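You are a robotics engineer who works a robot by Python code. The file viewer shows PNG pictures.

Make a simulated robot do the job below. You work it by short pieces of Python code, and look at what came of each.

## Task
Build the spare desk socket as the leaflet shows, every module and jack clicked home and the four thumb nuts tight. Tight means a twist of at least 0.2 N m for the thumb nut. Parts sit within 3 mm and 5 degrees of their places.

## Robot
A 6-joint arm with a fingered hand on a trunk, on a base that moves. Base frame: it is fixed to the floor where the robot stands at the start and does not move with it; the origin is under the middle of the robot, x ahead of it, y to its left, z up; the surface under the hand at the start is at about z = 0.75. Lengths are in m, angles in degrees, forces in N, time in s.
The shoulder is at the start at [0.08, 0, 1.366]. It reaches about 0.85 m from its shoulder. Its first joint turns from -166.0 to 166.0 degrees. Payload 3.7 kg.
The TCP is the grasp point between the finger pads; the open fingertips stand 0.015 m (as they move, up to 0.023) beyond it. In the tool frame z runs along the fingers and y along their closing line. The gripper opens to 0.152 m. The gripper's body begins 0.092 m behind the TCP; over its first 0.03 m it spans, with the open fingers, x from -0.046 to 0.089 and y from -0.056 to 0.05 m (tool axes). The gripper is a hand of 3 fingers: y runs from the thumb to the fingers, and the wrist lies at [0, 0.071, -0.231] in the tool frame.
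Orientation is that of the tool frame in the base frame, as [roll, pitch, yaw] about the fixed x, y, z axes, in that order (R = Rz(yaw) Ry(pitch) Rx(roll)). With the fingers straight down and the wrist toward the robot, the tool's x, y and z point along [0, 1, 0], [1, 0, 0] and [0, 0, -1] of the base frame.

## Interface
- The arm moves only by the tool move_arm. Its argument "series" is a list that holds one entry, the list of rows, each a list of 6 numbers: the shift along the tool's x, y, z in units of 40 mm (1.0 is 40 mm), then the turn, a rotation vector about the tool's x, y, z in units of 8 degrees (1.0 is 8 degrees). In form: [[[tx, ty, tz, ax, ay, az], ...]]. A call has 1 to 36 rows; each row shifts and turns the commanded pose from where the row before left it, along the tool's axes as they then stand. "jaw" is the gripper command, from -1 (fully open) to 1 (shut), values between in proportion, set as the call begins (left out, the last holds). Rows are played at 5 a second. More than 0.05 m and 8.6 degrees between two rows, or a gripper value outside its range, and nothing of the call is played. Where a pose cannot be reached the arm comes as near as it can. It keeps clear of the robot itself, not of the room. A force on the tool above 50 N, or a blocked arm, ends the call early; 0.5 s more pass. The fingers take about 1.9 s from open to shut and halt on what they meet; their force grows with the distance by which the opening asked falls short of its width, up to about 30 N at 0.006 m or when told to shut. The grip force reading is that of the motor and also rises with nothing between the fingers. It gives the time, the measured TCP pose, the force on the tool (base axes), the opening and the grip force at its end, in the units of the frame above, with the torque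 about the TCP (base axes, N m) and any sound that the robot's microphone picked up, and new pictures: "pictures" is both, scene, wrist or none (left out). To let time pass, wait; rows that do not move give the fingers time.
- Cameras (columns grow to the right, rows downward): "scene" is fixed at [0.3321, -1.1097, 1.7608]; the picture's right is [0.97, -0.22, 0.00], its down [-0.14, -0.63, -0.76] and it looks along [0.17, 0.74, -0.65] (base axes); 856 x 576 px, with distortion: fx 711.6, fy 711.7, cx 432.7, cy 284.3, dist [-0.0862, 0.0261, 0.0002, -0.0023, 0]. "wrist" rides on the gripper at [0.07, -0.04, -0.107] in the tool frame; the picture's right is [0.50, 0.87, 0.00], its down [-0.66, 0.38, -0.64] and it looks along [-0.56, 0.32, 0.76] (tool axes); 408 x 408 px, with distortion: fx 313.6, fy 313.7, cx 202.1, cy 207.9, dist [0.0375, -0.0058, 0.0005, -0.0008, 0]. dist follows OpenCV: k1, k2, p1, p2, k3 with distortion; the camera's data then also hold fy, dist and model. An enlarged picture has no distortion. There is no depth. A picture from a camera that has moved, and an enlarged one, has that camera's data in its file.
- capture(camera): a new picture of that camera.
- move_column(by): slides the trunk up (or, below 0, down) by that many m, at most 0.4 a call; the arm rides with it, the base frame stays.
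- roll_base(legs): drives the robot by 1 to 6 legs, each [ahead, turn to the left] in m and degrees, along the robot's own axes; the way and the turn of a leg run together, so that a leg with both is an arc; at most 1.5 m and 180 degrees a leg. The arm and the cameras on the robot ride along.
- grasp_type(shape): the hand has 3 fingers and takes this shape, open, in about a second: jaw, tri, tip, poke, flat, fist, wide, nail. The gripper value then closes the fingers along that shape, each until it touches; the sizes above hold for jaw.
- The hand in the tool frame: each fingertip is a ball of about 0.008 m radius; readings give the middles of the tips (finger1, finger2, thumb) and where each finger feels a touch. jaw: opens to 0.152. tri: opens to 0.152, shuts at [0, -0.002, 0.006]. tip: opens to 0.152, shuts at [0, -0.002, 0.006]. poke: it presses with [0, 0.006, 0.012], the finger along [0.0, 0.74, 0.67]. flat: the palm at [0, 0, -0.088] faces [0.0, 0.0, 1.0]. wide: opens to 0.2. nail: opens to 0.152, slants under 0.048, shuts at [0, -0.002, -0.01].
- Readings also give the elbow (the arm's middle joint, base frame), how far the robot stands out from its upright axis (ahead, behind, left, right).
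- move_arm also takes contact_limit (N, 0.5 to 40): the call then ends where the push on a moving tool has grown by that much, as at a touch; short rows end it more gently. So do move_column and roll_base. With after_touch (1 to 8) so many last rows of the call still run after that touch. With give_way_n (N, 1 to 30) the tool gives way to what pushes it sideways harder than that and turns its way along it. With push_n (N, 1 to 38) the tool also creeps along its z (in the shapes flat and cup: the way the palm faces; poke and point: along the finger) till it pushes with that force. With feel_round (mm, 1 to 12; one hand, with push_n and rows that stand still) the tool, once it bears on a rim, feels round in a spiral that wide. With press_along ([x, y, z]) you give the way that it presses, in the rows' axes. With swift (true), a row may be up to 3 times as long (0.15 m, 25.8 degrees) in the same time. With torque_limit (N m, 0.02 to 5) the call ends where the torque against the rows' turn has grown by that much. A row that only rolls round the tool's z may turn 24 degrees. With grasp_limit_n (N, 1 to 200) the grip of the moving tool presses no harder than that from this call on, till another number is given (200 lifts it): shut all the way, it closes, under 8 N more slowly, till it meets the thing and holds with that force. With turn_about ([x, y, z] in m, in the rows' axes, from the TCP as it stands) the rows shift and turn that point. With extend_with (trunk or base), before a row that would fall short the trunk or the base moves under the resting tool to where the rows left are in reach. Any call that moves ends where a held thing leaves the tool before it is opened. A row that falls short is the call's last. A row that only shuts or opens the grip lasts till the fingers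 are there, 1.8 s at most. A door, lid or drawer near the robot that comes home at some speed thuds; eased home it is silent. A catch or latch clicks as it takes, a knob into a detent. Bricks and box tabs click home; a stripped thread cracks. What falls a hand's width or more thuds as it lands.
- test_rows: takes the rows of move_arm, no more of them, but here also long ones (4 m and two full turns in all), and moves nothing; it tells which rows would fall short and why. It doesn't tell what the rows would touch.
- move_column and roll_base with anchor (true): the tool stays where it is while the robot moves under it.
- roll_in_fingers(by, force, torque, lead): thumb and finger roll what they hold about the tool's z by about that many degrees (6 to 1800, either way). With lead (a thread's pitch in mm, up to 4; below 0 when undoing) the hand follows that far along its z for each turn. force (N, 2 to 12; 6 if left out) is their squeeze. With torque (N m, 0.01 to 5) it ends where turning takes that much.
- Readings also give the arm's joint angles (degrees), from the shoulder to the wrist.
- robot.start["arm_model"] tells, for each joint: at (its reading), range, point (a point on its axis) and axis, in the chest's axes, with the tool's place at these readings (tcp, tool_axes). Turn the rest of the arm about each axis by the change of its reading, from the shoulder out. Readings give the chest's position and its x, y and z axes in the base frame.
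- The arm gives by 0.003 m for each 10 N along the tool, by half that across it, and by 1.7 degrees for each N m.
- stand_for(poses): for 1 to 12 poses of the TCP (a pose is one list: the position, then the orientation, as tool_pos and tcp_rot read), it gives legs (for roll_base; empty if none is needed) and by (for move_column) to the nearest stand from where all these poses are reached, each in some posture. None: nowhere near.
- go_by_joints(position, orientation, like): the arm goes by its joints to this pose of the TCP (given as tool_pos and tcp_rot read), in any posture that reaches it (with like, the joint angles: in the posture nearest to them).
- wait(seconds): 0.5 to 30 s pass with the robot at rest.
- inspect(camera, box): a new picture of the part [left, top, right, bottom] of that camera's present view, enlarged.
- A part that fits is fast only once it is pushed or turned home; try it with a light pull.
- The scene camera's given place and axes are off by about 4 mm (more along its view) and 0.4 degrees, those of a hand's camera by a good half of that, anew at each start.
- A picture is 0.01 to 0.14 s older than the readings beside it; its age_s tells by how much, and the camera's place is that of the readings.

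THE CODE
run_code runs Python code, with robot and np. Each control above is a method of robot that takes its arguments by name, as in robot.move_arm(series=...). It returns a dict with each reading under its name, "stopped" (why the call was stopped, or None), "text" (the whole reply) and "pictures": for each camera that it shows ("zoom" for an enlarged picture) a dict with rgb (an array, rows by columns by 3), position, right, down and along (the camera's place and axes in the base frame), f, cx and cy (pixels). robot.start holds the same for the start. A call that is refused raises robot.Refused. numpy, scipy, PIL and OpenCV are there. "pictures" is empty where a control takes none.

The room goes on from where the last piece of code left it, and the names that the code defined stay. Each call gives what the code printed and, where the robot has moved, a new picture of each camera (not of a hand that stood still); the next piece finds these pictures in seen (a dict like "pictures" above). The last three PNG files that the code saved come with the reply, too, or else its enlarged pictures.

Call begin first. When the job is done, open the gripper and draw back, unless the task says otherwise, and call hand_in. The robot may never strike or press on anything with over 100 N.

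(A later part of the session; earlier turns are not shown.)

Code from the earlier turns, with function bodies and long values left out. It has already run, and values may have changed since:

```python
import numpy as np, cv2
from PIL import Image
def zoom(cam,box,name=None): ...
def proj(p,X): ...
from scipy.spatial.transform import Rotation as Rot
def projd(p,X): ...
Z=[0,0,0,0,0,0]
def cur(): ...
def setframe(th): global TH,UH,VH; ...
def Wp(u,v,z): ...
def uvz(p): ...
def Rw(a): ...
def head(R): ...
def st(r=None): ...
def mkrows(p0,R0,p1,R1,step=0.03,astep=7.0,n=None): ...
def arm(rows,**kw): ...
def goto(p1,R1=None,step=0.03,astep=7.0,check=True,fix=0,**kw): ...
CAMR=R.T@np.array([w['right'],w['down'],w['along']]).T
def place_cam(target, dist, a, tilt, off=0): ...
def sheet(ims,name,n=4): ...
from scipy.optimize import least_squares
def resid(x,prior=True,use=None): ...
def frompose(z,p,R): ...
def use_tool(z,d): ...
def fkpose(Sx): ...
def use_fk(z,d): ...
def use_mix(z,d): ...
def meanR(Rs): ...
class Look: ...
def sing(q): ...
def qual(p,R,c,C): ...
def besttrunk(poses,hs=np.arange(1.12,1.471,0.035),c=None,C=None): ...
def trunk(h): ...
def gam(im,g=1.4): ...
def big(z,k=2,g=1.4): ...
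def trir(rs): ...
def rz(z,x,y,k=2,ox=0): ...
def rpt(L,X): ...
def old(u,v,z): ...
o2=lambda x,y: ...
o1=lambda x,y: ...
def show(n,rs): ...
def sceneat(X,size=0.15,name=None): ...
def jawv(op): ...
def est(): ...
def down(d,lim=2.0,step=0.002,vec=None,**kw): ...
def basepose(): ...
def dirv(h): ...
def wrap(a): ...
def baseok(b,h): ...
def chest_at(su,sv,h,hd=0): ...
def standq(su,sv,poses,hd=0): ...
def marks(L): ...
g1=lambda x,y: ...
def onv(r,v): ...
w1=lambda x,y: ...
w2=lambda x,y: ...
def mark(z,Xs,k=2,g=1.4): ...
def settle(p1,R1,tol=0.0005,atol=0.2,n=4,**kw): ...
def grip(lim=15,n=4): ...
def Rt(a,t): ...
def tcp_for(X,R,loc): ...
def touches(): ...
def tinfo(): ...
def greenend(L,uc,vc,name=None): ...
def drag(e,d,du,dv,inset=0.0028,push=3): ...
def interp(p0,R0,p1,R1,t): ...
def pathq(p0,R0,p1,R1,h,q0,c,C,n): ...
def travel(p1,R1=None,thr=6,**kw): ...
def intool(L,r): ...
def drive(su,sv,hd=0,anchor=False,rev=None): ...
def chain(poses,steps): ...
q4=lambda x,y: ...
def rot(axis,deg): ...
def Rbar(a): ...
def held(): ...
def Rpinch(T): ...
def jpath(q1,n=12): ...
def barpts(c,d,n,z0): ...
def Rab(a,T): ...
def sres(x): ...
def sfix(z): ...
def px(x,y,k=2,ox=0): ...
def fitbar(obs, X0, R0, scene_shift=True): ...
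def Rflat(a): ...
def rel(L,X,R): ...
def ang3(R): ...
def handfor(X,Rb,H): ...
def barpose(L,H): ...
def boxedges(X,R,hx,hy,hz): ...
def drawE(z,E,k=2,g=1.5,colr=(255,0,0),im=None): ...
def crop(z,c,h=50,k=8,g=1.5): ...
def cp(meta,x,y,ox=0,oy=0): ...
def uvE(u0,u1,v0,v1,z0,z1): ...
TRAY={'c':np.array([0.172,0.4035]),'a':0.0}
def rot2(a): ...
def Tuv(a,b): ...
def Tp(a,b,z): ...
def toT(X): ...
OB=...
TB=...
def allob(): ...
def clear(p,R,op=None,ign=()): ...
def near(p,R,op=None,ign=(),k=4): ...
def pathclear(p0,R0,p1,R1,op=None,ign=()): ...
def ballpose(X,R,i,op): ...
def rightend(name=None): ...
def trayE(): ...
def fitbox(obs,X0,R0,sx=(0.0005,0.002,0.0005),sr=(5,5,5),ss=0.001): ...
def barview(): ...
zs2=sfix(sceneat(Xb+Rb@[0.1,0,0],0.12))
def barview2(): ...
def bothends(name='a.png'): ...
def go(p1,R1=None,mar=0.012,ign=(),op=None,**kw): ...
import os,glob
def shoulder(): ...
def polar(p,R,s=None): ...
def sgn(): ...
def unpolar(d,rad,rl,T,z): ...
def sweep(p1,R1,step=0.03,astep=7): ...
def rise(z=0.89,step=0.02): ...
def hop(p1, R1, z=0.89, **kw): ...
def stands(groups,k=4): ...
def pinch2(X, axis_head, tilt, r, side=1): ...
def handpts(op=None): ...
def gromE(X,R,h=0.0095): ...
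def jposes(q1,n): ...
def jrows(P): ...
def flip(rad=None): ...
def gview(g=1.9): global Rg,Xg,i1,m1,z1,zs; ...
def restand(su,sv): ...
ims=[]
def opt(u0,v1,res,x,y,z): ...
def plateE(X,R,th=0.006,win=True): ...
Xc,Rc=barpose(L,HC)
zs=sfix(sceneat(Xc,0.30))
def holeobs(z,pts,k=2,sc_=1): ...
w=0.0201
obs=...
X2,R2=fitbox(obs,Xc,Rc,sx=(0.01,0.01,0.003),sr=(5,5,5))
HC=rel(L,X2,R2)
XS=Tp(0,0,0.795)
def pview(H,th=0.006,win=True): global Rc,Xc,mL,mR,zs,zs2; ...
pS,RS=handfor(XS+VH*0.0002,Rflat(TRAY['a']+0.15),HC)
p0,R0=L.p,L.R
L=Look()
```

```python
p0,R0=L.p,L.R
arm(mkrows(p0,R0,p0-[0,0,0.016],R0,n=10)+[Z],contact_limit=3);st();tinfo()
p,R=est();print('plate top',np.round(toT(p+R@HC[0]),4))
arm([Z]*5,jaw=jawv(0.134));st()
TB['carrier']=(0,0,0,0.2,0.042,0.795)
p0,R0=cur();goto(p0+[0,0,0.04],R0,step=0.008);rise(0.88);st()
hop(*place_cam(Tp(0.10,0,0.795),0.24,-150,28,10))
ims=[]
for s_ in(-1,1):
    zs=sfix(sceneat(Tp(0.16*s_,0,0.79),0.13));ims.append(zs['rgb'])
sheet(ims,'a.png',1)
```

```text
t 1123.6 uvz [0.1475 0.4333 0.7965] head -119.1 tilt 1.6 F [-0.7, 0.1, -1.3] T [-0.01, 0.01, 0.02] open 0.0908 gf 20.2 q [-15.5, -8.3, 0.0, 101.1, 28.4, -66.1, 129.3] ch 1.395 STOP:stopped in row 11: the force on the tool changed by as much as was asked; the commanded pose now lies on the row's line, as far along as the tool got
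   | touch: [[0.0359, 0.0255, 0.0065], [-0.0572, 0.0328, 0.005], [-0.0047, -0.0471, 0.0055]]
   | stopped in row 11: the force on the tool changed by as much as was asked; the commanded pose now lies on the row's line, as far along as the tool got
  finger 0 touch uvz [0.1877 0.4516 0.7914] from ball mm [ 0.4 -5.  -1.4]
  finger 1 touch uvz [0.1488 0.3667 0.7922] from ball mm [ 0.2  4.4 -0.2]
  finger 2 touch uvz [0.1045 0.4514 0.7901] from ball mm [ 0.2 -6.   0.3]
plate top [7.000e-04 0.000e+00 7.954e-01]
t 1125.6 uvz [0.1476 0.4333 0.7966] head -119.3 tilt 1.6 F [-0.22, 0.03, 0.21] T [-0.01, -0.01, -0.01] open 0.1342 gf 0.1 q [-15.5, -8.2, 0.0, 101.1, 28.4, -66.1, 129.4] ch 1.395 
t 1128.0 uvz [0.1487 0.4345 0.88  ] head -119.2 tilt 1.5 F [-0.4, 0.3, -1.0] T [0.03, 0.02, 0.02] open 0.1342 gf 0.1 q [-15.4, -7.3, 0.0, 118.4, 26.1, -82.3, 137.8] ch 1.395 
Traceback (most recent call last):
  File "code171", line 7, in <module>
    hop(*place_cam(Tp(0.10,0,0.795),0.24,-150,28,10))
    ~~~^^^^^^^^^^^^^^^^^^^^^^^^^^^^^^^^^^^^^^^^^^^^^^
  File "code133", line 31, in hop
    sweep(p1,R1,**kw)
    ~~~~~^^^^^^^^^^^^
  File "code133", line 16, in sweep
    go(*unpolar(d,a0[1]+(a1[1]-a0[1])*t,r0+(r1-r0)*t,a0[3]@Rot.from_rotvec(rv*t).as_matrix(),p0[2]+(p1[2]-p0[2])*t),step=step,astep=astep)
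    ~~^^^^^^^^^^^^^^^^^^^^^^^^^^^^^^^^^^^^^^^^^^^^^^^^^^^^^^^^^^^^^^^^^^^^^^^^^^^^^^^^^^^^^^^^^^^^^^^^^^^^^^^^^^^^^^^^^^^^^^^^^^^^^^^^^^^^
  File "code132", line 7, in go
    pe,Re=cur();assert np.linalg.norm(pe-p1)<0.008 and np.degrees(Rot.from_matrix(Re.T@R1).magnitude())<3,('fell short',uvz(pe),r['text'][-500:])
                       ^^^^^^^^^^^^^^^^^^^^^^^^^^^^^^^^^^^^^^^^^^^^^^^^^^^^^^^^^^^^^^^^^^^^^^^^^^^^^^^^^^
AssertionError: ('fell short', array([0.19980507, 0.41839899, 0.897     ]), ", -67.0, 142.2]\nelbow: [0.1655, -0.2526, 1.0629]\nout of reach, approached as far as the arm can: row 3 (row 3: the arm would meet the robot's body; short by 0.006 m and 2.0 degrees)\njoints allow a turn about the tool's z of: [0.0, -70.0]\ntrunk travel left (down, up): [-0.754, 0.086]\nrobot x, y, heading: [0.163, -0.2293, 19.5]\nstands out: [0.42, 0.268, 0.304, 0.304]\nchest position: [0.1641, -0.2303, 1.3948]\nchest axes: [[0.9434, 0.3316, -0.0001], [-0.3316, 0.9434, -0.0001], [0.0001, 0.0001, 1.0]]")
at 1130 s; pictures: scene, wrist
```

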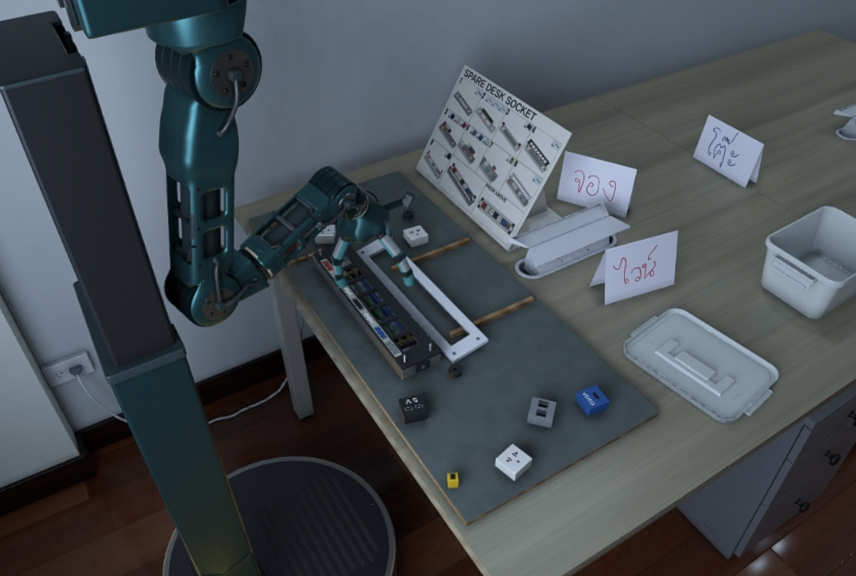

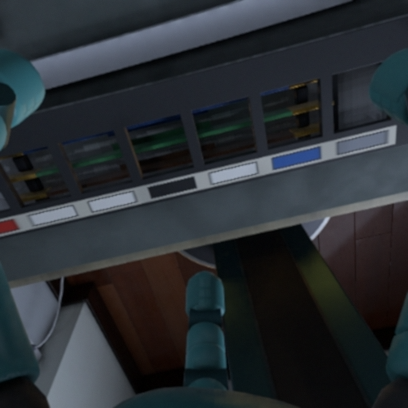

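```python
go(Wp(0.17,0.47,0.92),Rw(-125))
ims=[]
for s_ in(-1,1):
    zs=sfix(sceneat(Tp(0.16*s_,0,0.79),0.13));ims.append(zs['rgb'])
sheet(ims,'a.png',1)
z=zoom('scene',[450,160,560,250]);Image.fromarray(big(z,2,1.3)[:,:1700]).save('b.png')
print([f for f in sorted(glob.glob('/workdir/runs/start0/*.png'),key=os.path.getmtime) if not os.path.basename(f)[0].isdigit()])
```

```text
['/workdir/runs/start0/c.png', '/workdir/runs/start0/a.png', '/workdir/runs/start0/b.png']
at 1131 s; pictures: scene, wrist, a.png, b.png
```

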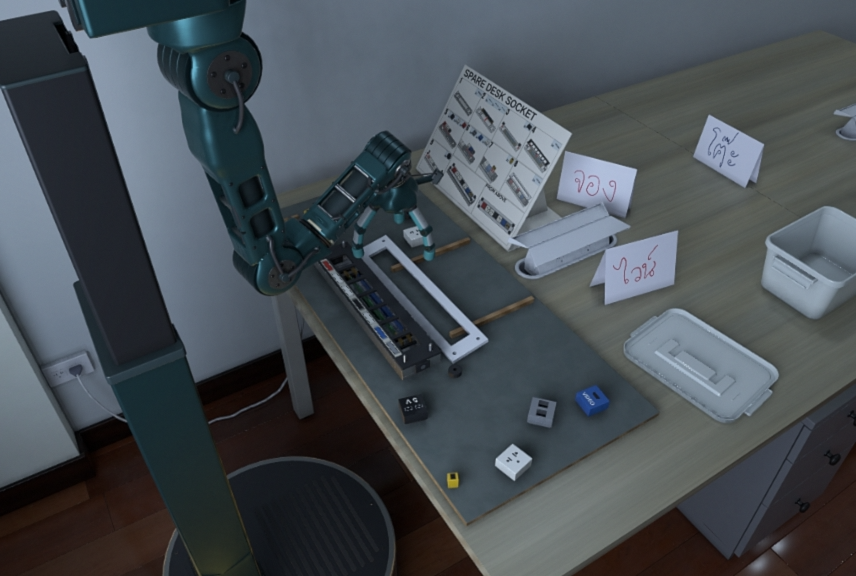

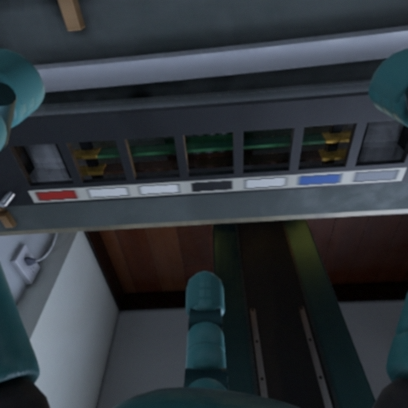

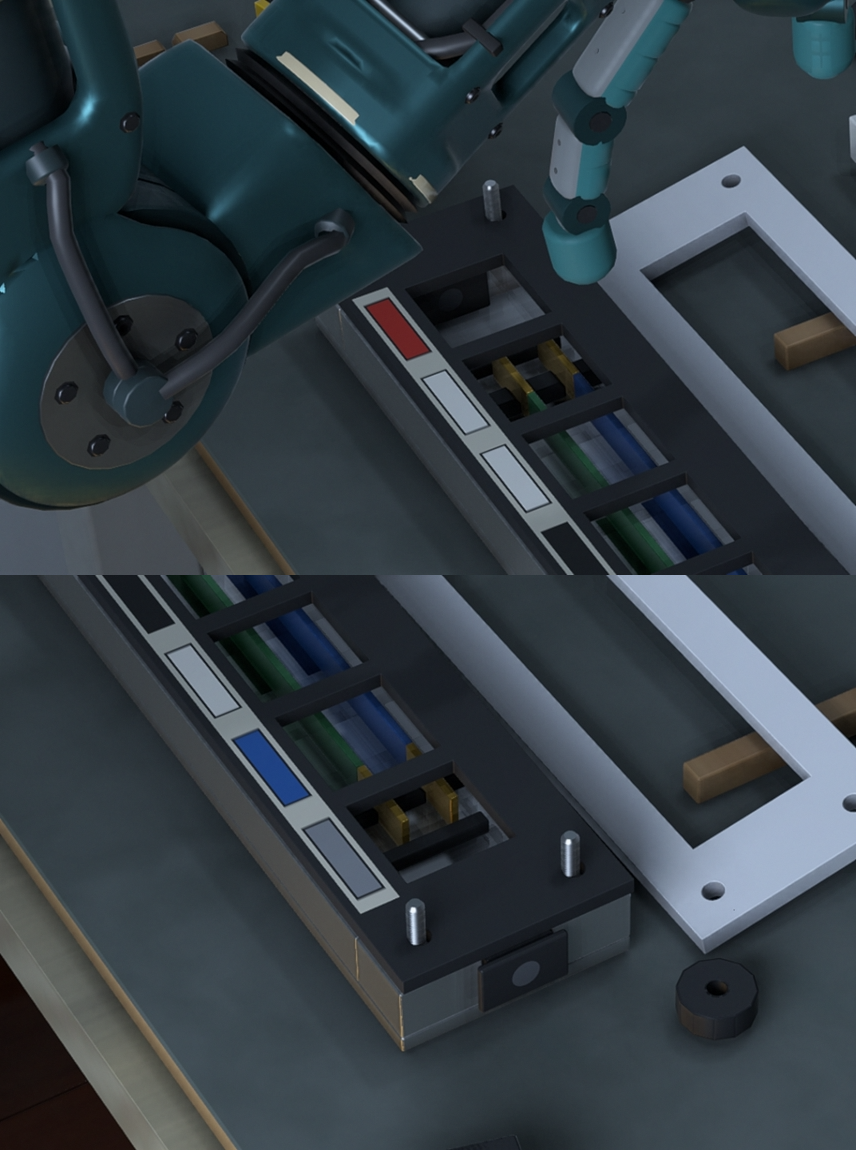

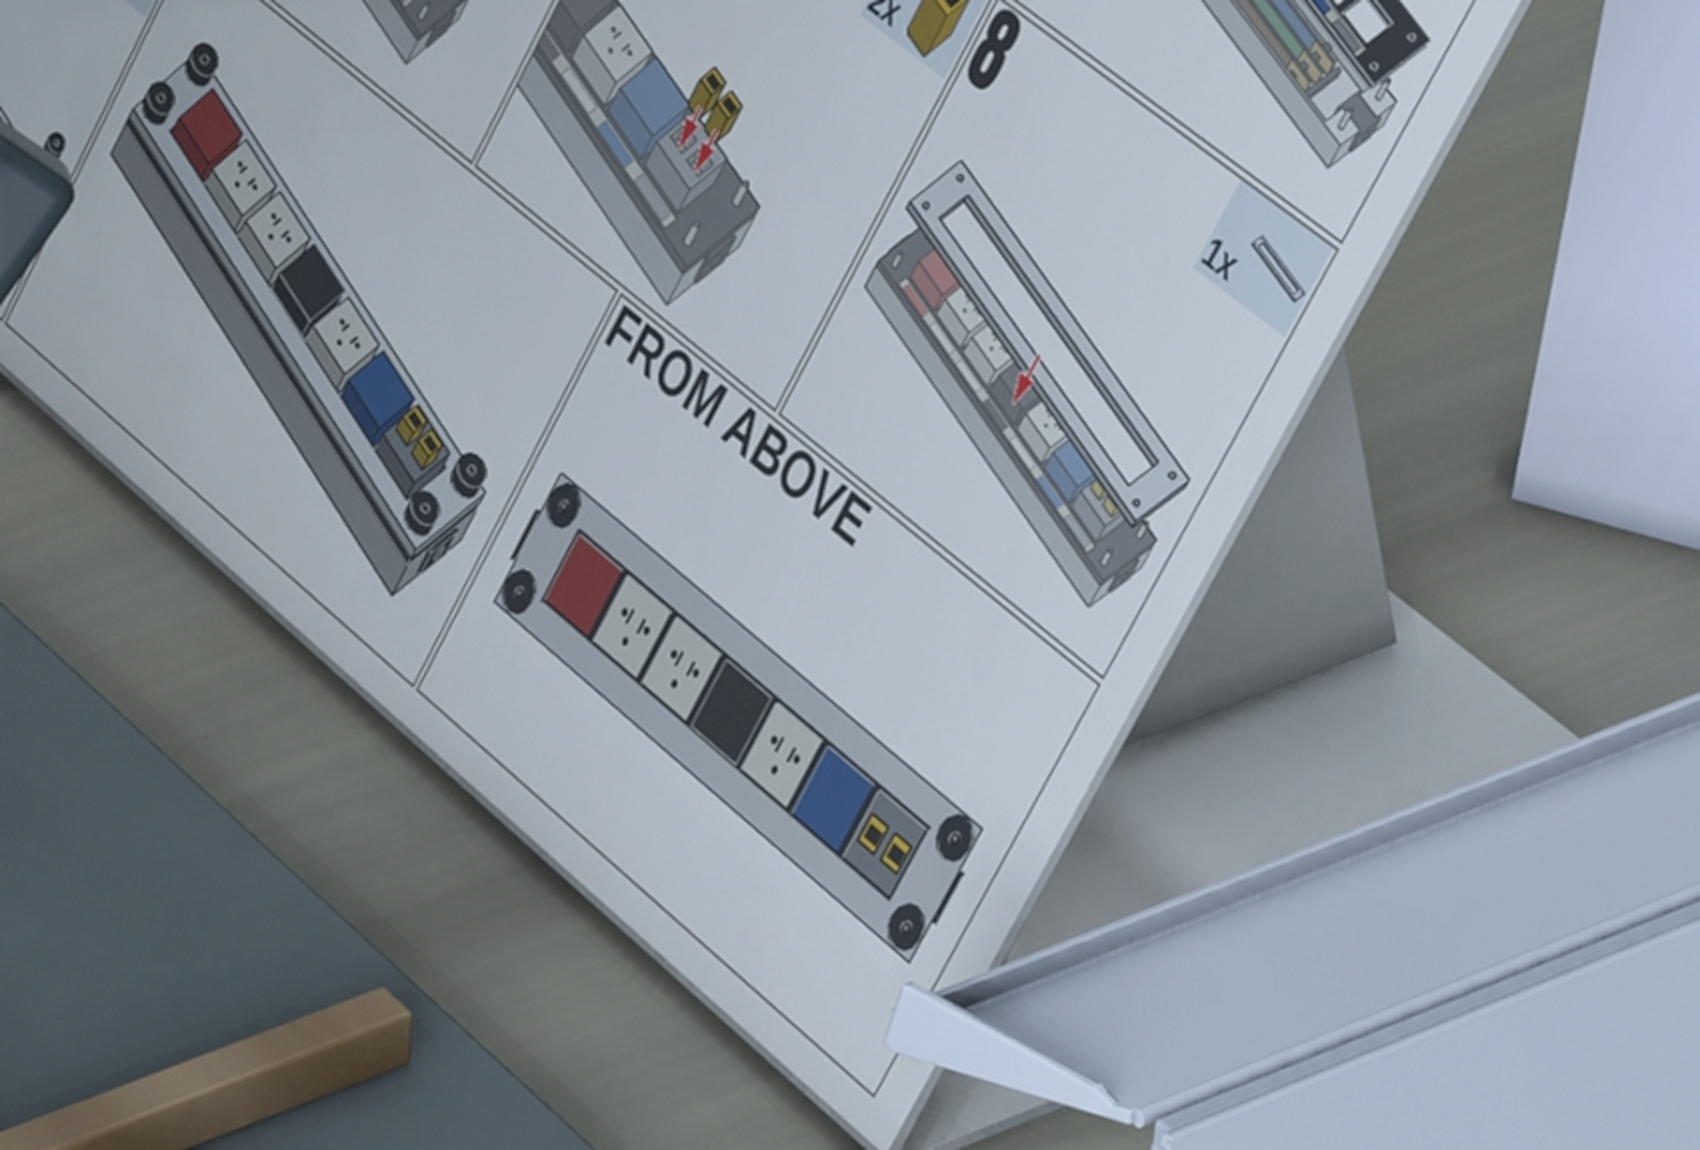

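```python
import inspect as _i
z=zoom('scene',[0,0,856,576],'a.png');print(z['rgb'].shape)
```

```text
(575, 856, 3)
at 1131 s; pictures: a.png
```

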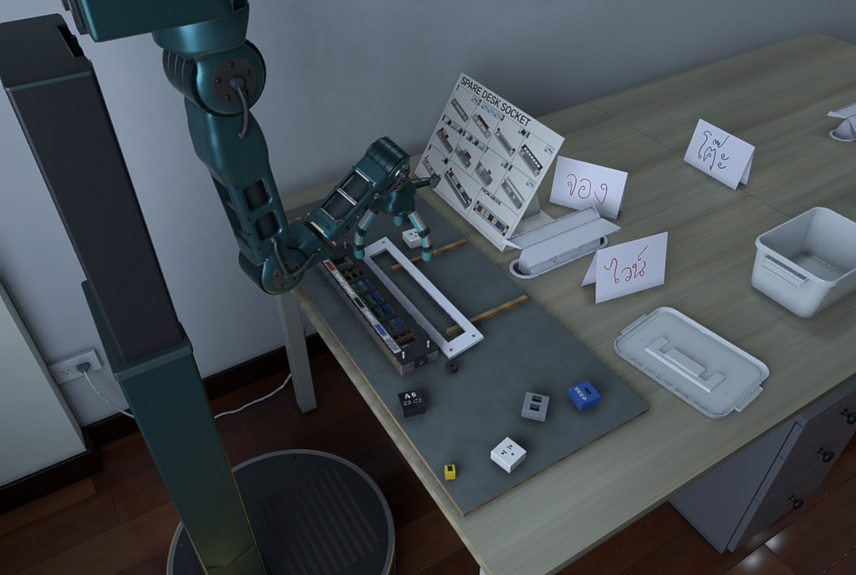

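```python
WA=[-0.144+0.048*k for k in range(7)]
for pl in(-150,90):
    print('place',pl)
    stands([(Wp(-0.125,0.345,0.787),Rw(pl)),(Tp(WA[0],0,0.81),Rw(pl))])
print('w1')
for pl in(-150,90):
    stands([(Wp(-0.107,0.43,0.787),Rw(pl+155)),(Tp(WA[1],0,0.81),Rw(pl))])
print('w2')
for pl in(-150,90):
    stands([(Wp(0.013,0.607,0.787),Rw(pl+90)),(Tp(WA[2],0,0.81),Rw(pl))])
print(shoulder(),sgn())
```

```text
place -150
0.37 0.16 score 12 [(140, 38.0), (156, 28.0)]
0.33 0.16 score 11 [(142, 38.0), (159, 23.0)]
0.37 0.12 score 8 [(144, 32.0), (160, 23.0)]
0.29 0.16 score 7 [(144, 38.0), (163, 18.0)]
place 90
-0.03 -0.04 score -12 [(76, 14.0), (97, 20.0)]
-0.03 0.00 score -13 [(75, 16.0), (98, 22.0)]
-0.03 0.04 score -15 [(73, 12.0), (98, 25.0)]
0.01 -0.04 score -17 [(71, 10.0), (92, 17.0)]
w1
0.49 0.16 score -27 [(-61, -1), (151, 31.0)]
0.45 0.16 score -29 [(-59, -1), (154, 30.0)]
0.41 0.16 score -31 [(-57, -1), (157, 27.0)]
0.49 0.12 score -31 [(-58, -1), (155, 25.0)]
-0.03 0.08 score 19 [(-127, 44.0), (107, 28.0)]
-0.03 0.04 score 18 [(-126, 41.0), (106, 30.0)]
-0.03 0.00 score 16 [(-125, 37.0), (104, 26.0)]
-0.03 -0.04 score 15 [(-124, 34.0), (103, 24.0)]
w2
0.33 0.16 score -0 [(-95, 16.0), (170, 8.0)]
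0.37 0.16 score -1 [(-99, 13.0), (165, 15.0)]
0.25 0.08 score -4 [(-84, 7.0), (-171, 6.0)]
0.25 0.12 score -4 [(-86, 11.0), (-174, 2.0)]
0.13 0.08 score 0 [(167, 9.0), (88, 16.0)]
0.13 0.12 score 0 [(166, 14.0), (88, 14.0)]
0.09 0.12 score -1 [(171, 7.0), (96, 19.0)]
0.09 0.08 score -2 [(172, 5.0), (95, 20.0)]
[0.27120433 0.16132732] -1
at 1131 s; pictures: none, as the robot has not moved
```

```python
restand(0.35,0.16);print(shoulder())
X=Wp(-0.125,0.345,0.78)
p,R=place_cam(X,0.22,-150,0,off=10);print(uvz(p),near(p,R),polar(p,R)[:3])
hop(p,R,z=0.90);go(p,R);L=Look();st()
z1=L.at(X,0.08);Image.fromarray(big(z1,2,1.5)).save('a.png');L1=L
L.ortho(-0.17,-0.06,0.30,0.47,0.786,0.0002,'b.png');
```

```text
legs [[0.0, -91.123], [0.079, 0.0], [0.0, 90.673]] shoulder [0.349 0.159] hd -0.2 None
[0.34856028 0.15886461]
[-0.11110868  0.37065699  0.8636701 ] [('studLn', 41.1), ('carrier', 53.4), ('t_near', 59.4), ('t_blockLn', 59.4)] (np.float64(0.5061141821603226), np.float64(65.26212362087635), np.float64(144.73787637912363))
t 1155.9 uvz [-0.1112  0.3688  0.8641] head -149.9 tilt 0.3 F [0.13, 0.08, 0.19] T [0.01, -0.03, 0.03] open 0.1342 gf 0.0 q [-70.6, 30.0, 0.0, 48.6, -32.1, -50.8, -125.2] ch 1.460
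at 1156 s; pictures: scene, wrist, a.png, b.png
```

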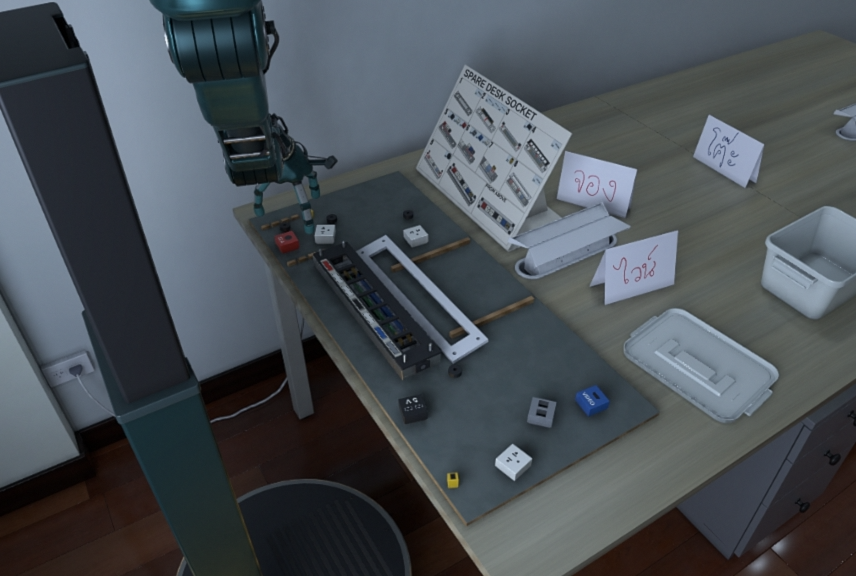

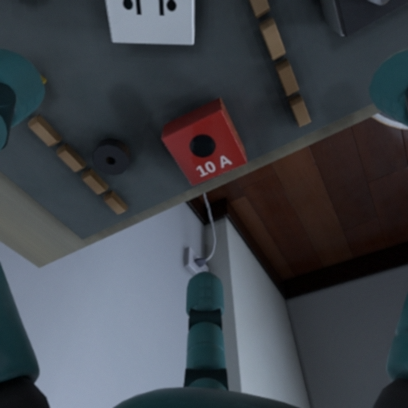

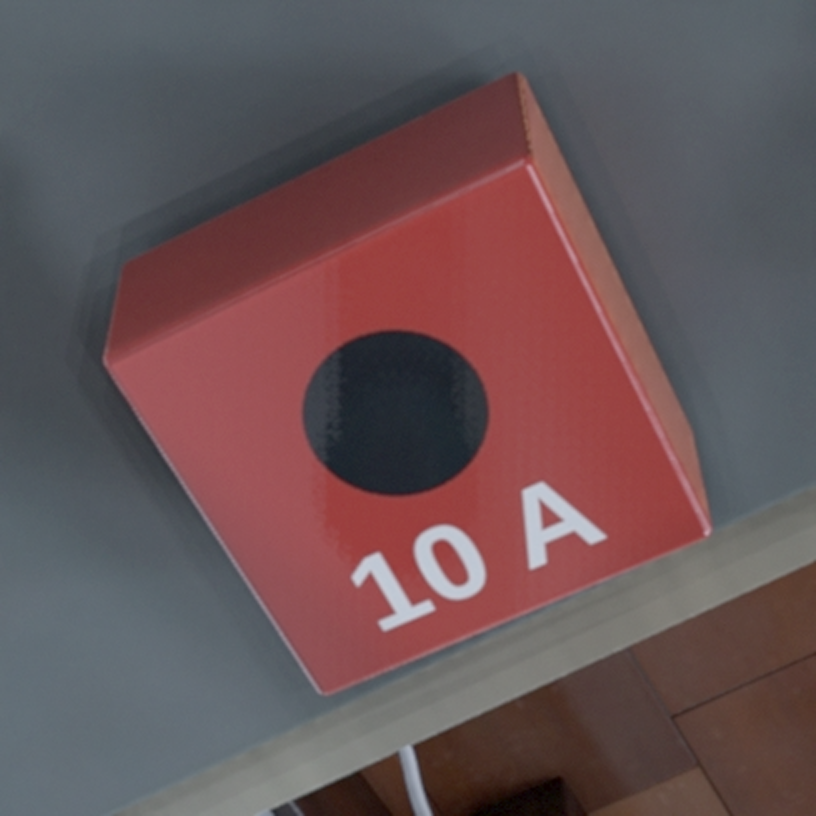

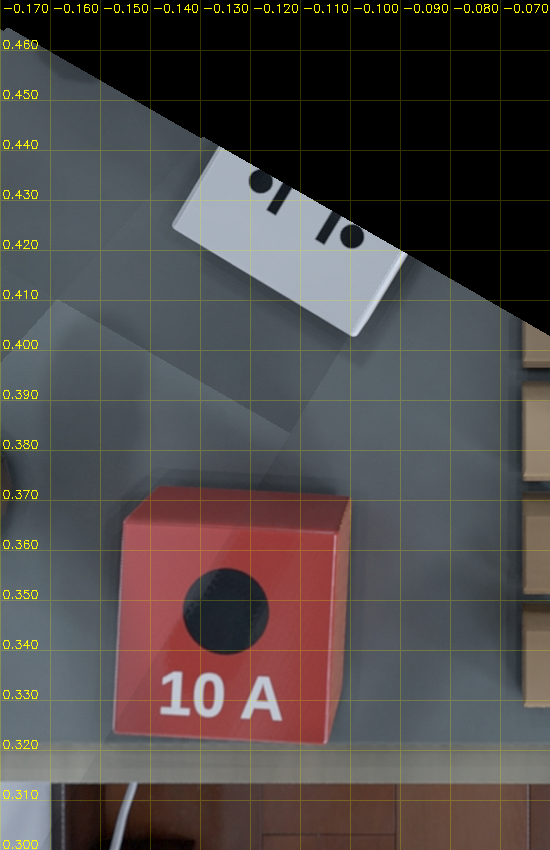

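```python
zs=sfix(sceneat(Wp(-0.125,0.345,0.775),0.1));i1,m1=crop(zs,proj(zs,Wp(-0.125,0.345,0.775)),100,4)
zs2=sfix(sceneat(Wp(0.634,0.4285,0.775),0.1));i2,m2=crop(zs2,proj(zs2,Wp(0.634,0.4285,0.775)),100,4)
sheet([i1,i2],'a.png',2)
for t in(-25,25):
    p,R=place_cam(X,0.22,-150,t,off=0);print(t,uvz(p),near(p,R),np.round(uvz(R@CAMR[:,2]),2),besttrunk([(p,R)]))
```

```text
-25 [-0.08507168  0.4154861   0.81031951] [('carrier', -15.7), ('gromL', -9.7), ('t_blockLf', 2.0), ('t_blockLn', 4.1)] [-0.45 -0.78 -0.42] (np.float64(1.19), [13.0, 19.0, 23.0, 22.0, 21.0, 20.0, 19.0, 18.0, 16.0, 11.0, -1.0])
25 [-0.1112687   0.37037771  0.86154297] [('red', 30.8), ('mat', 54.8), ('studLn', 55.4), ('nut1', 64.2)] [-0.13 -0.22 -0.97] (np.float64(1.3299999999999996), [9.0, 13.0, 18.0, 22.0, 27.0, 33.0, 38.0, 35.0, 25.0, -1.0, -1.0])
at 1156 s; pictures: a.png
```

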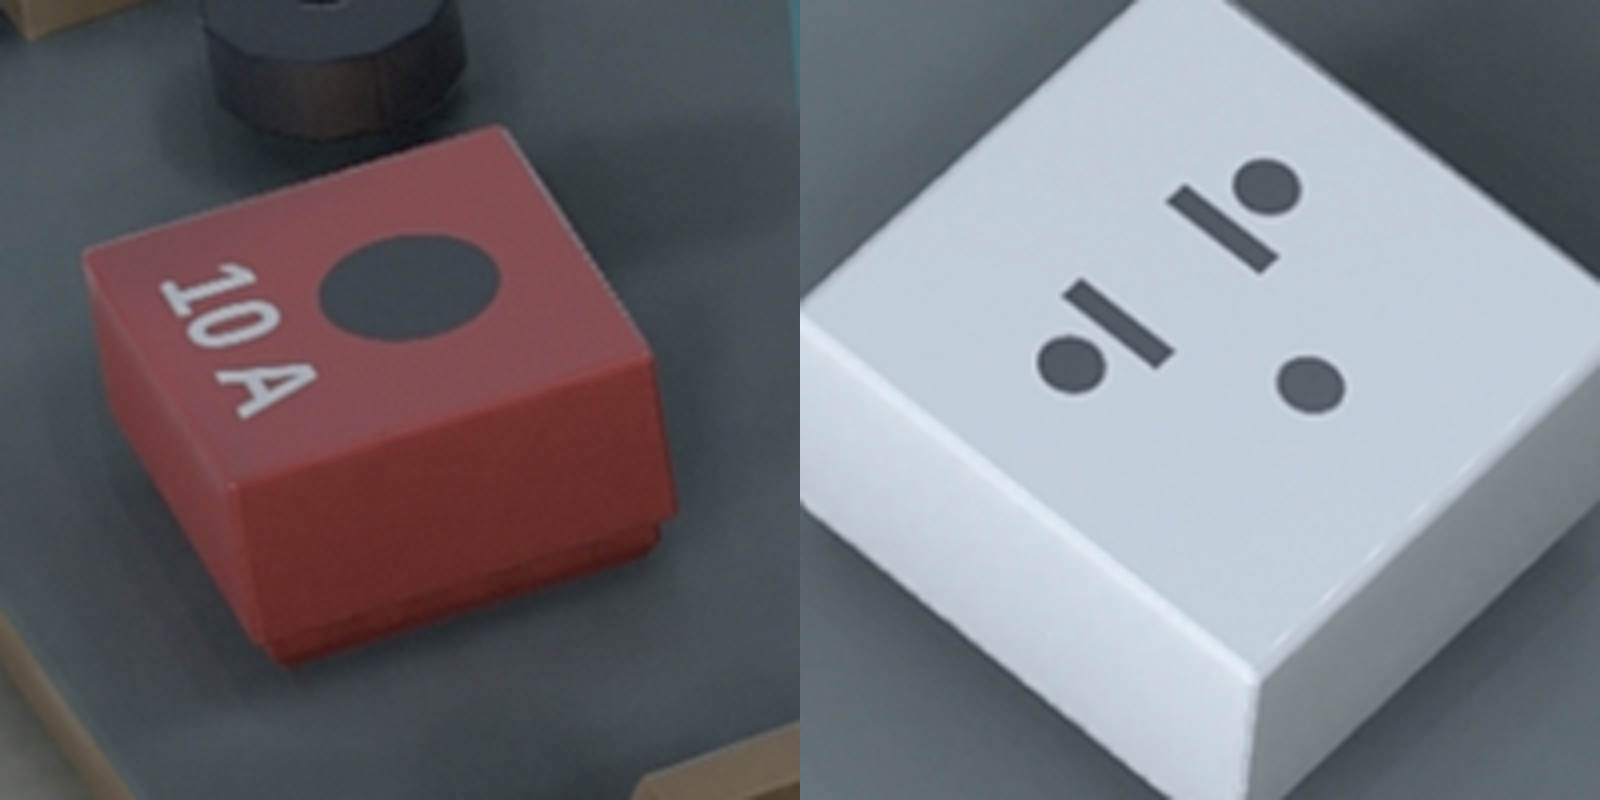

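```python
def RM(phi): # module frame: x right, y far, z up; phi CCW from target orientation
    c,s=np.cos(np.radians(phi)),np.sin(np.radians(phi))
    return np.array([c*UH+s*VH,-s*UH+c*VH,[0,0,1.]]).T
ob_=[(z1,(-1,1,0),px(104,360),0),(z1,(1,1,0),px(527,160),0),(z1,(1,-1,0),px(711,533),0),(z1,(-1,-1,0),px(323,695),0),
(z1,(-1,1,1),px(124,264),0),(z1,(1,1,1),px(520,72),0),(z1,(1,-1,1),px(693,437),0),
(zs,(-1,-1,0),cp(m1,84,251),1),(zs,(-1,1,0),cp(m1,504,124),1),(zs,(1,1,0),cp(m1,655,352),1),(zs,(1,-1,0),cp(m1,233,486),1),
(zs,(1,-1,1),cp(m1,256,642),1),(zs,(1,1,1),cp(m1,680,514),1),(zs,(1,-1,2),cp(m1,287,666),1),(zs,(1,1,2),cp(m1,652,552),1)]
def f(x):
    u,v,zt,phi,h,t,hf=x[:7];r=[]
    for z,(a,b,k),c_,s_ in ob_:
        P=[a*h,b*h,-t*k] if k<2 else [a*hf,b*hf,0.7605-zt]
        X=Wp(u,v,zt)+RM(phi)@P+(x[7:10] if s_ else 0)
        r+=list((projd(z,X)-c_)/z['f']*np.linalg.norm(X-z['position'])/0.0003)
    return np.r_[r,x[7:10]/0.001]
s=least_squares(f,[-0.125,0.345,0.786,0,0.021,0.018,0.018,0,0,0],x_scale=[1e-3]*3+[1]+[1e-3]*6);print(np.round(s.x,4),np.round(s.fun,1))
```

```text
[-1.2500e-01  3.4330e-01  7.8540e-01 -3.0448e+00  2.1300e-02  1.9100e-02
  1.8500e-02  0.0000e+00  1.2000e-03  1.5000e-03] [ 0.5 -0.1  0.6 -1.2  0.1  0.3  0.2  0.2 -0.1  1.1 -0.6  0.2 -1.1 -0.5
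  0.1 -0.7 -0.1 -0.1  0.3  0.9 -0.8 -0.5  1.   0.4  0.3 -0.3 -0.3  0.2
 -0.4  0.6  0.   1.2  1.5]
at 1156 s; pictures: none, as the robot has not moved
```

```python
from scipy.ndimage import map_coordinates,gaussian_filter
def visbox(z,X,R,hx,hy,th):
    # visible edges (local coords) of a box whose top centre is X
    c=R.T@(z['position']-X);h=np.array([hx,hy,th/2]);c0=np.array([0,0,-th/2]);c=c-c0;E=[]
    for ax in range(3):
        i,j=[k for k in range(3) if k!=ax]
        for si in(-1,1):
            for sj in(-1,1):
                if si*c[i]>h[i]+0.004 or sj*c[j]>h[j]+0.004:
                    a=np.zeros(3);a[i]=si*h[i];a[j]=sj*h[j];b=a.copy();a[ax]=-h[ax];b[ax]=h[ax];E.append((a+c0,b+c0))
    return E
def edgefit(zl,X0,R0,Efun,sx=(0.004,0.004,0.0005),sr=(0.3,0.3,8),wins=(0.004,0.002,0.001,0.0007),ns=14,verbose=True):
    x=np.zeros(6);ims=[gaussian_filter(gam(z['rgb'],1.5).astype(float),(1.2,1.2,0)) for z in zl]
    def pose(x): return X0+R0@x[:3],R0@Rot.from_rotvec(x[3:]).as_matrix()
    for w_ in wins:
        X,R=pose(x);obs=[]
        for z,im in zip(zl,ims):
            mm=z['f']/np.linalg.norm(X-z['position']);Ps=[];Ns=[];Qs=[]
            for a,b in Efun(z,X,R):
                n=max(4,int(ns*np.linalg.norm(b-a)/0.042));P=np.array([a+(b-a)*t for t in np.linspace(0.12,0.88,n)]);uv=projd(z,X+P@R.T)
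                d=uv[-1]-uv[0];ln=np.linalg.norm(d)
                if ln<8: continue
                d/=ln;nn=np.array([-d[1],d[0]]);ss=np.arange(-w_*mm,w_*mm+0.1,0.25)
                for Pi,q in zip(P,uv):
                    pts=q+ss[:,None,None]*nn+np.arange(-2,3)[None,:,None]*d
                    if pts.min()<1 or pts[...,0].max()>im.shape[1]-2 or pts[...,1].max()>im.shape[0]-2: continue
                    pr=np.stack([map_coordinates(im[...,k],[pts[...,1],pts[...,0]],order=1).mean(1) for k in range(3)],1)
                    g=np.linalg.norm(np.gradient(pr,axis=0),axis=1)*4;k=int(np.argmax(g*(1-0.3*(ss/ss.max())**2)))
                    if g[k]>2.0 and 0<k<len(ss)-1: Ps.append(Pi);Ns.append(nn);Qs.append(q+ss[k]*nn)
            if Ps: obs.append((z,np.array(Ps),np.array(Ns),np.array(Qs),mm))
        sg=max(w_/5,0.00015)
        def res(x):
            X,R=pose(x);return np.concatenate([((projd(z,X+P@R.T)-Q)*N).sum(1)/mm for z,P,N,Q,mm in obs])
        def f(x):
            r=res(x)/sg;return np.r_[np.sign(r)*np.sqrt(np.log1p(r*r))*0.6,x[:3]/np.array(sx),x[3:]/np.radians(sr)]
        x=least_squares(f,x,x_scale=1e-3).x
    r=res(x)
    if verbose: print('edgefit n',len(r),'inl',int((abs(r)<0.0003).sum()),'shift mm',np.round(x[:3]*1000,1),'rot',np.round(np.degrees(x[3:]),1))
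    return pose(x)
MH,MT=0.02125,0.019
modE=lambda z,X,R: visbox(z,X,R,MH,MH,MT)
def wE(E,X,R): return [(X+R@a,X+R@b) for a,b in E]
def phiof(R): return float(np.degrees(np.arctan2(R[:,0]@VH,R[:,0]@UH)))
Xm,Rm=edgefit([z1],Wp(-0.125,0.345,0.7855),RM(0),modE);print(uvz(Xm),phiof(Rm))
def mhand(Xm,Rm,pl,e=0.0035,dz=-0.0005):
    phi=phiof(Rm);return Xm+RM(phi)@[e,0,dz],Rw(pl+phi)
p,R=mhand(Xm,Rm,-150);print(near(p,R,0.076,k=6))
arm([Z]*6,jaw=jawv(0.076));go(p+[0,0,0.035],R);L=settle(p+[0,0,0.035],R);st()
z2=L.at(Xm,0.08);Xm,Rm=edgefit([z2],Xm,Rm,modE);print(uvz(Xm),phiof(Rm))
Image.fromarray(drawE(z2,wE(modE(z2,Xm,Rm),Xm,Rm),2,colr=(0,255,0))).save('a.png')
```

```text
edgefit n 102 inl 72 shift mm [-0.4 -1.2  0.5] rot [-0.1 -0.3 -3. ]
[-0.12537832  0.34378326  0.78604828] -2.9718340249877917
[('rack2', 7.4), ('red', 8.8), ('mat', 9.7), ('table', 20.2), ('white1', 22.3), ('nut1', 27.3)]
settle 3 err uvz mm [-0.2 -0.4  0.3] rot [0.42 0.09 0.23]
t 1164.7 uvz [-0.1211  0.3436  0.8207] head -153.2 tilt 0.5 F [0.21, -0.08, 0.11] T [0.01, -0.01, 0.04] open 0.0753 gf 0.2 q [-74.6, 29.9, 0.0, 53.3, -33.3, -58.6, -121.1] ch 1.396 
edgefit n 101 inl 85 shift mm [0.1 1.3 1.3] rot [ 0.3 -0.3  0.1]
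[-0.12523416  0.34506986  0.78736616] -2.8576866896039506
at 1165 s; pictures: scene, wrist, a.png
```

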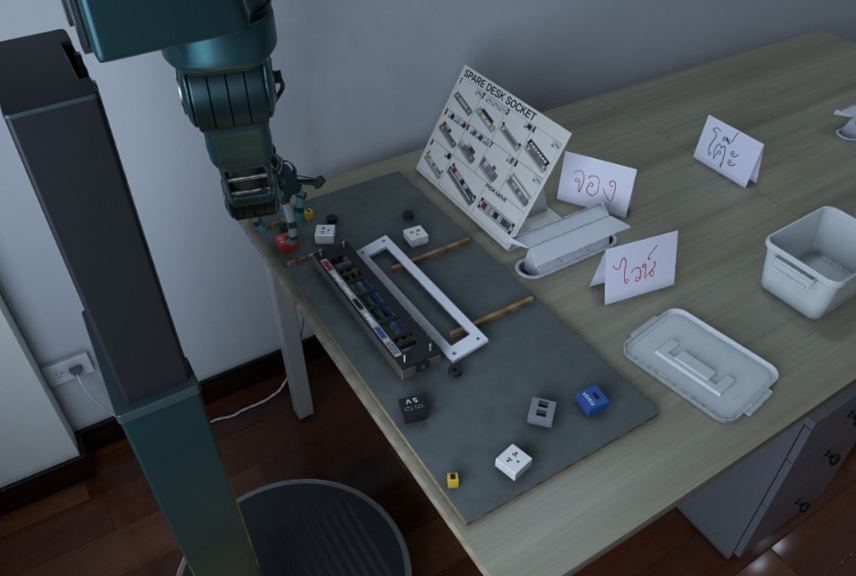

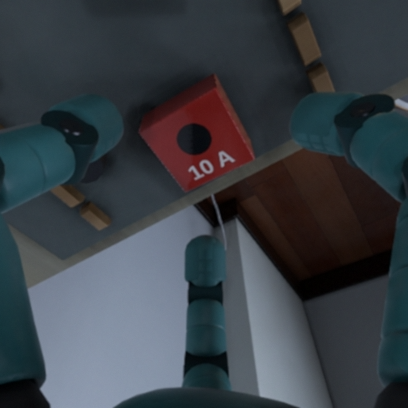

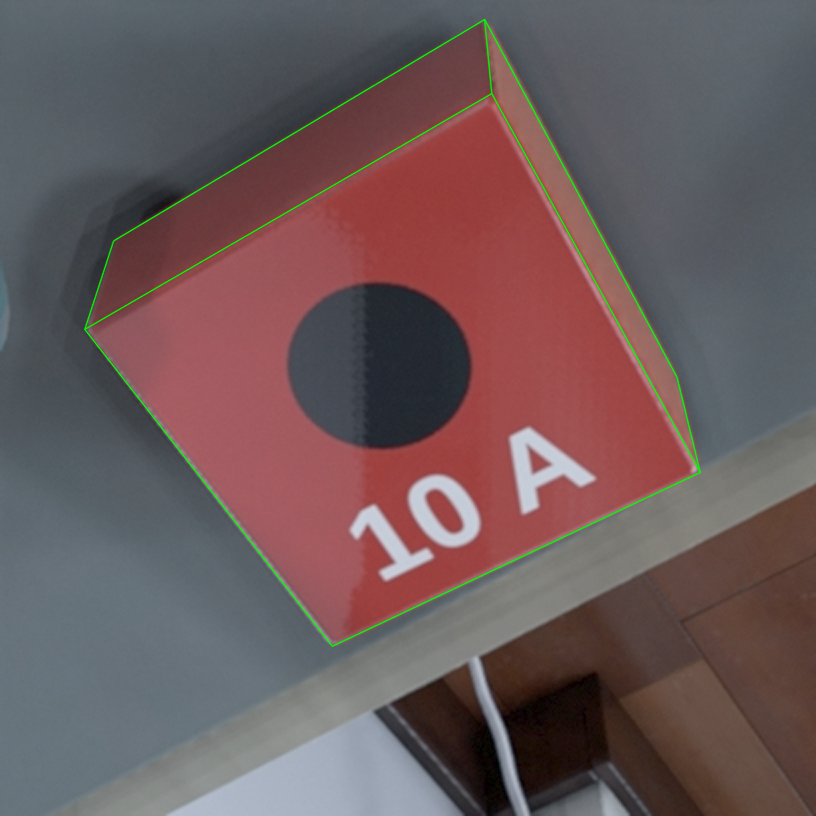

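```python
for MH in(0.02125,0.0215,0.02175):
    for zz in(z1,z2):
        a,b=edgefit([zz],Wp(-0.125,0.344,0.7855),RM(-3),modE,sx=(0.004,0.004,0.003),verbose=False);print(MH,np.round(uvz(a),4),round(phiof(b),1))
MH=0.0215
Xm,Rm=edgefit([z2],Wp(-0.125,0.344,0.7855),RM(-3),modE,sx=(0.004,0.004,0.00005),sr=(0.05,0.05,8));print(uvz(Xm),phiof(Rm))
p,R=mhand(Xm,Rm,-150)
r=goto(p,R,step=0.006,contact_limit=3,check=False);L=settle(p,R,contact_limit=3);st()
grip(12,8);L=Look();tinfo()
z3=L.at(Xm,0.08);X2,R2=edgefit([z3],Xm,Rm,modE,sx=(0.004,0.004,0.001),sr=(2,2,8));print(uvz(X2),phiof(R2))
Image.fromarray(drawE(z3,wE(modE(z3,X2,R2),X2,R2),2,colr=(0,255,0))).save('a.png')
```

```text
0.02125 [-0.1244  0.3448  0.7884] -2.9
0.02125 [-0.1251  0.3452  0.7878] -3.0
0.0215 [-0.125   0.3438  0.7864] -2.9
0.0215 [-0.1255  0.3445  0.7863] -3.0
0.02175 [-0.1255  0.3429  0.7845] -2.9
0.02175 [-0.126   0.3438  0.7848] -3.0
edgefit n 97 inl 79 shift mm [-0.7  0.2  0. ] rot [ 0.  -0.   0.1]
[-0.12570502  0.34424256  0.78551555] -2.9281376787933
settle 3 err uvz mm [-0.4 -0.4  0.7] rot [-0.28 -0.01 -0.18]
t 1170.5 uvz [-0.1214  0.3443  0.7835] head -152.7 tilt 0.3 F [-0.15, 0.15, 0.16] T [0.0, -0.01, 0.0] open 0.0753 gf 0.0 q [-74.7, 33.6, 0.0, 38.0, -39.0, -49.0, -112.6] ch 1.396 
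t 1174.0 uvz [-0.1214  0.3443  0.7833] head -152.7 tilt 0.3 F [-0.33, -0.03, -0.05] T [-0.01, 0.0, 0.01] open 0.0438 gf 12.1 q [-74.7, 33.6, 0.0, 38.0, -39.0, -49.0, -112.6] ch 1.396 
   | touch: [[0.014, 0.0073, 0.0053], [-0.0261, 0.0115, 0.0053], [-0.0028, -0.0243, 0.0055]]
  tips [[0.0189, 0.0107, 0.0056], [-0.0285, 0.0171, 0.0054], [0.0003, -0.029, 0.0064]]
  finger 0 touch uvz [-0.1054  0.3435  0.7793] from ball mm [-5.5 -0.   0.7]
  finger 1 touch uvz [-0.1385  0.3226  0.779 ] from ball mm [0.6 6.5 0.3]
  finger 2 touch uvz [-0.1354  0.3647  0.7783] from ball mm [-0.7 -5.6  0.4]
edgefit n 98 inl 80 shift mm [-2.2 -2.   1.8] rot [ 0.2 -2.2 -0.3]
[-0.12803957  0.34237159  0.78726529] -3.192135716098055
at 1174 s; pictures: scene, wrist, a.png
```

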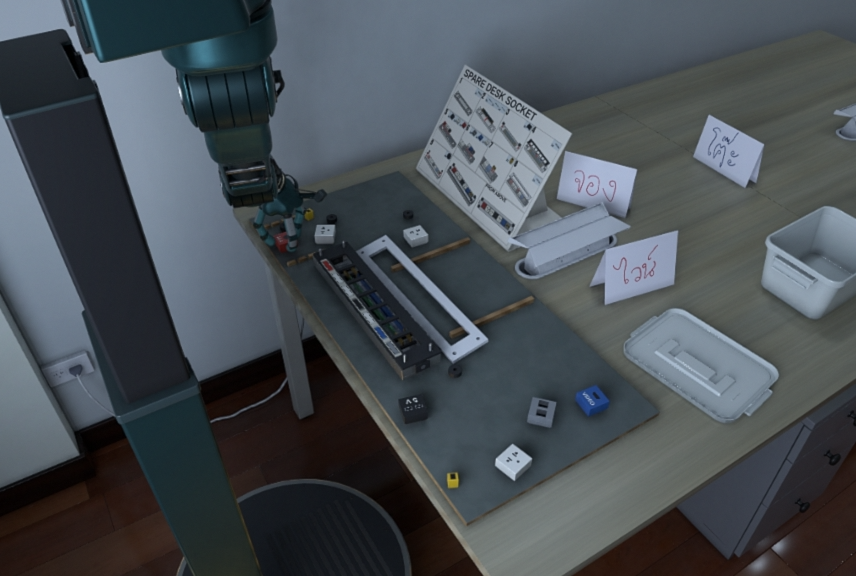

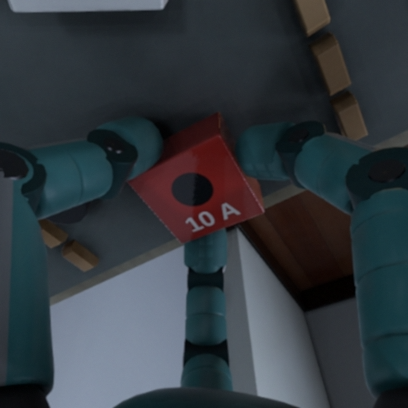

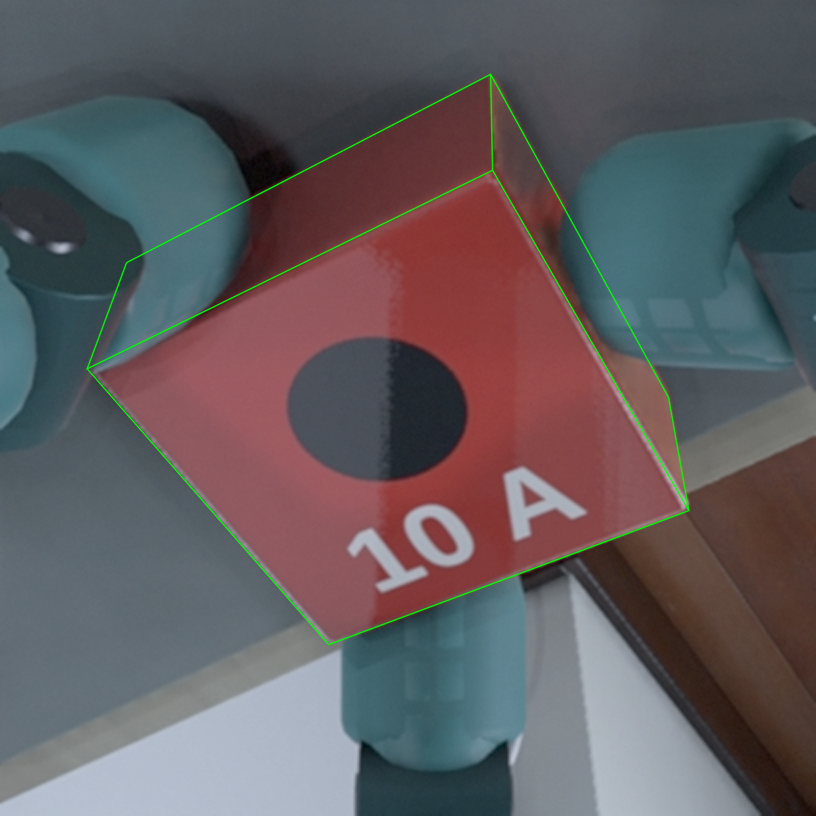

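```python
MH=0.0216
HM=rel(L,X2,R2);del OB['red']
p,R=est();goto(p+[0,0,0.02],R,step=0.005,check=False);goto(p+[0,0,0.09],R,step=0.02,check=False)
def inhand(H,name='a.png',sx=(0.002,0.002,0.002),sr=(3,3,3)):
    global zh
    X,R=barpose(L,H);zh=L.at(X-[0,0,0.008],0.08);X,R=edgefit([zh],X,R,modE,sx=sx,sr=sr)
    print('module',np.round(toT(X),4),ang3(R))
    if name: Image.fromarray(drawE(zh,wE(modE(zh,X,R),X,R),2,colr=(0,255,0))).save(name)
    return rel(L,X,R)
L=Look();st();HM=inhand(HM)
p,R=handfor(Tp(WA[0],0,0.814+0.055),RM(TRAY['a']),HM);print(uvz(p),head(R),near(p,R))
go(p,R);L=settle(p,R);st()
Image.fromarray(drawE(L.w,plateE(Tp(0,0,0.795),RM(TRAY['a'])),3,1.6)[:900]).save('b.png')
```

```text
t 1177.6 uvz [-0.1215  0.3454  0.8728] head -152.8 tilt 0.4 F [0.22, -0.23, -0.38] T [0.0, -0.04, -0.04] open 0.0437 gf 12.4 q [-74.5, 28.5, 0.0, 67.2, -30.3, -69.1, -129.0] ch 1.396 
   | touch: [[0.0141, 0.0084, 0.0046], [-0.0258, 0.012, 0.0047], [-0.0031, -0.0243, 0.0064]]
edgefit n 96 inl 76 shift mm [-0.2 -0.9 -1.1] rot [ 1.8  0.3 -0.1]
module [-0.2977 -0.067   0.8746] [ 1.8  -2.25 -3.28]
[0.03116853 0.41294884 0.86665326] -149.55251958840645 [('studLf', 49.0), ('studLn', 50.5), ('carrier', 55.7), ('t_far', 62.4)]
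settle 3 err uvz mm [ 0.3 -0.2  0.4] rot [-0.37  0.07  0.2 ]
t 1183.9 uvz [0.0308 0.4135 0.8658] head -149.7 tilt 2.2 F [-0.27, -0.38, -0.38] T [0.02, -0.02, 0.03] open 0.043 gf 12.2 q [-54.4, 7.2, 0.0, 98.2, -14.4, -68.1, -154.5] ch 1.396 
   | touch: [[0.0138, 0.0076, 0.0066], [-0.0264, 0.0119, 0.0047], [-0.0031, -0.024, 0.006]]
at 1184 s; pictures: scene, wrist, a.png, b.png
```

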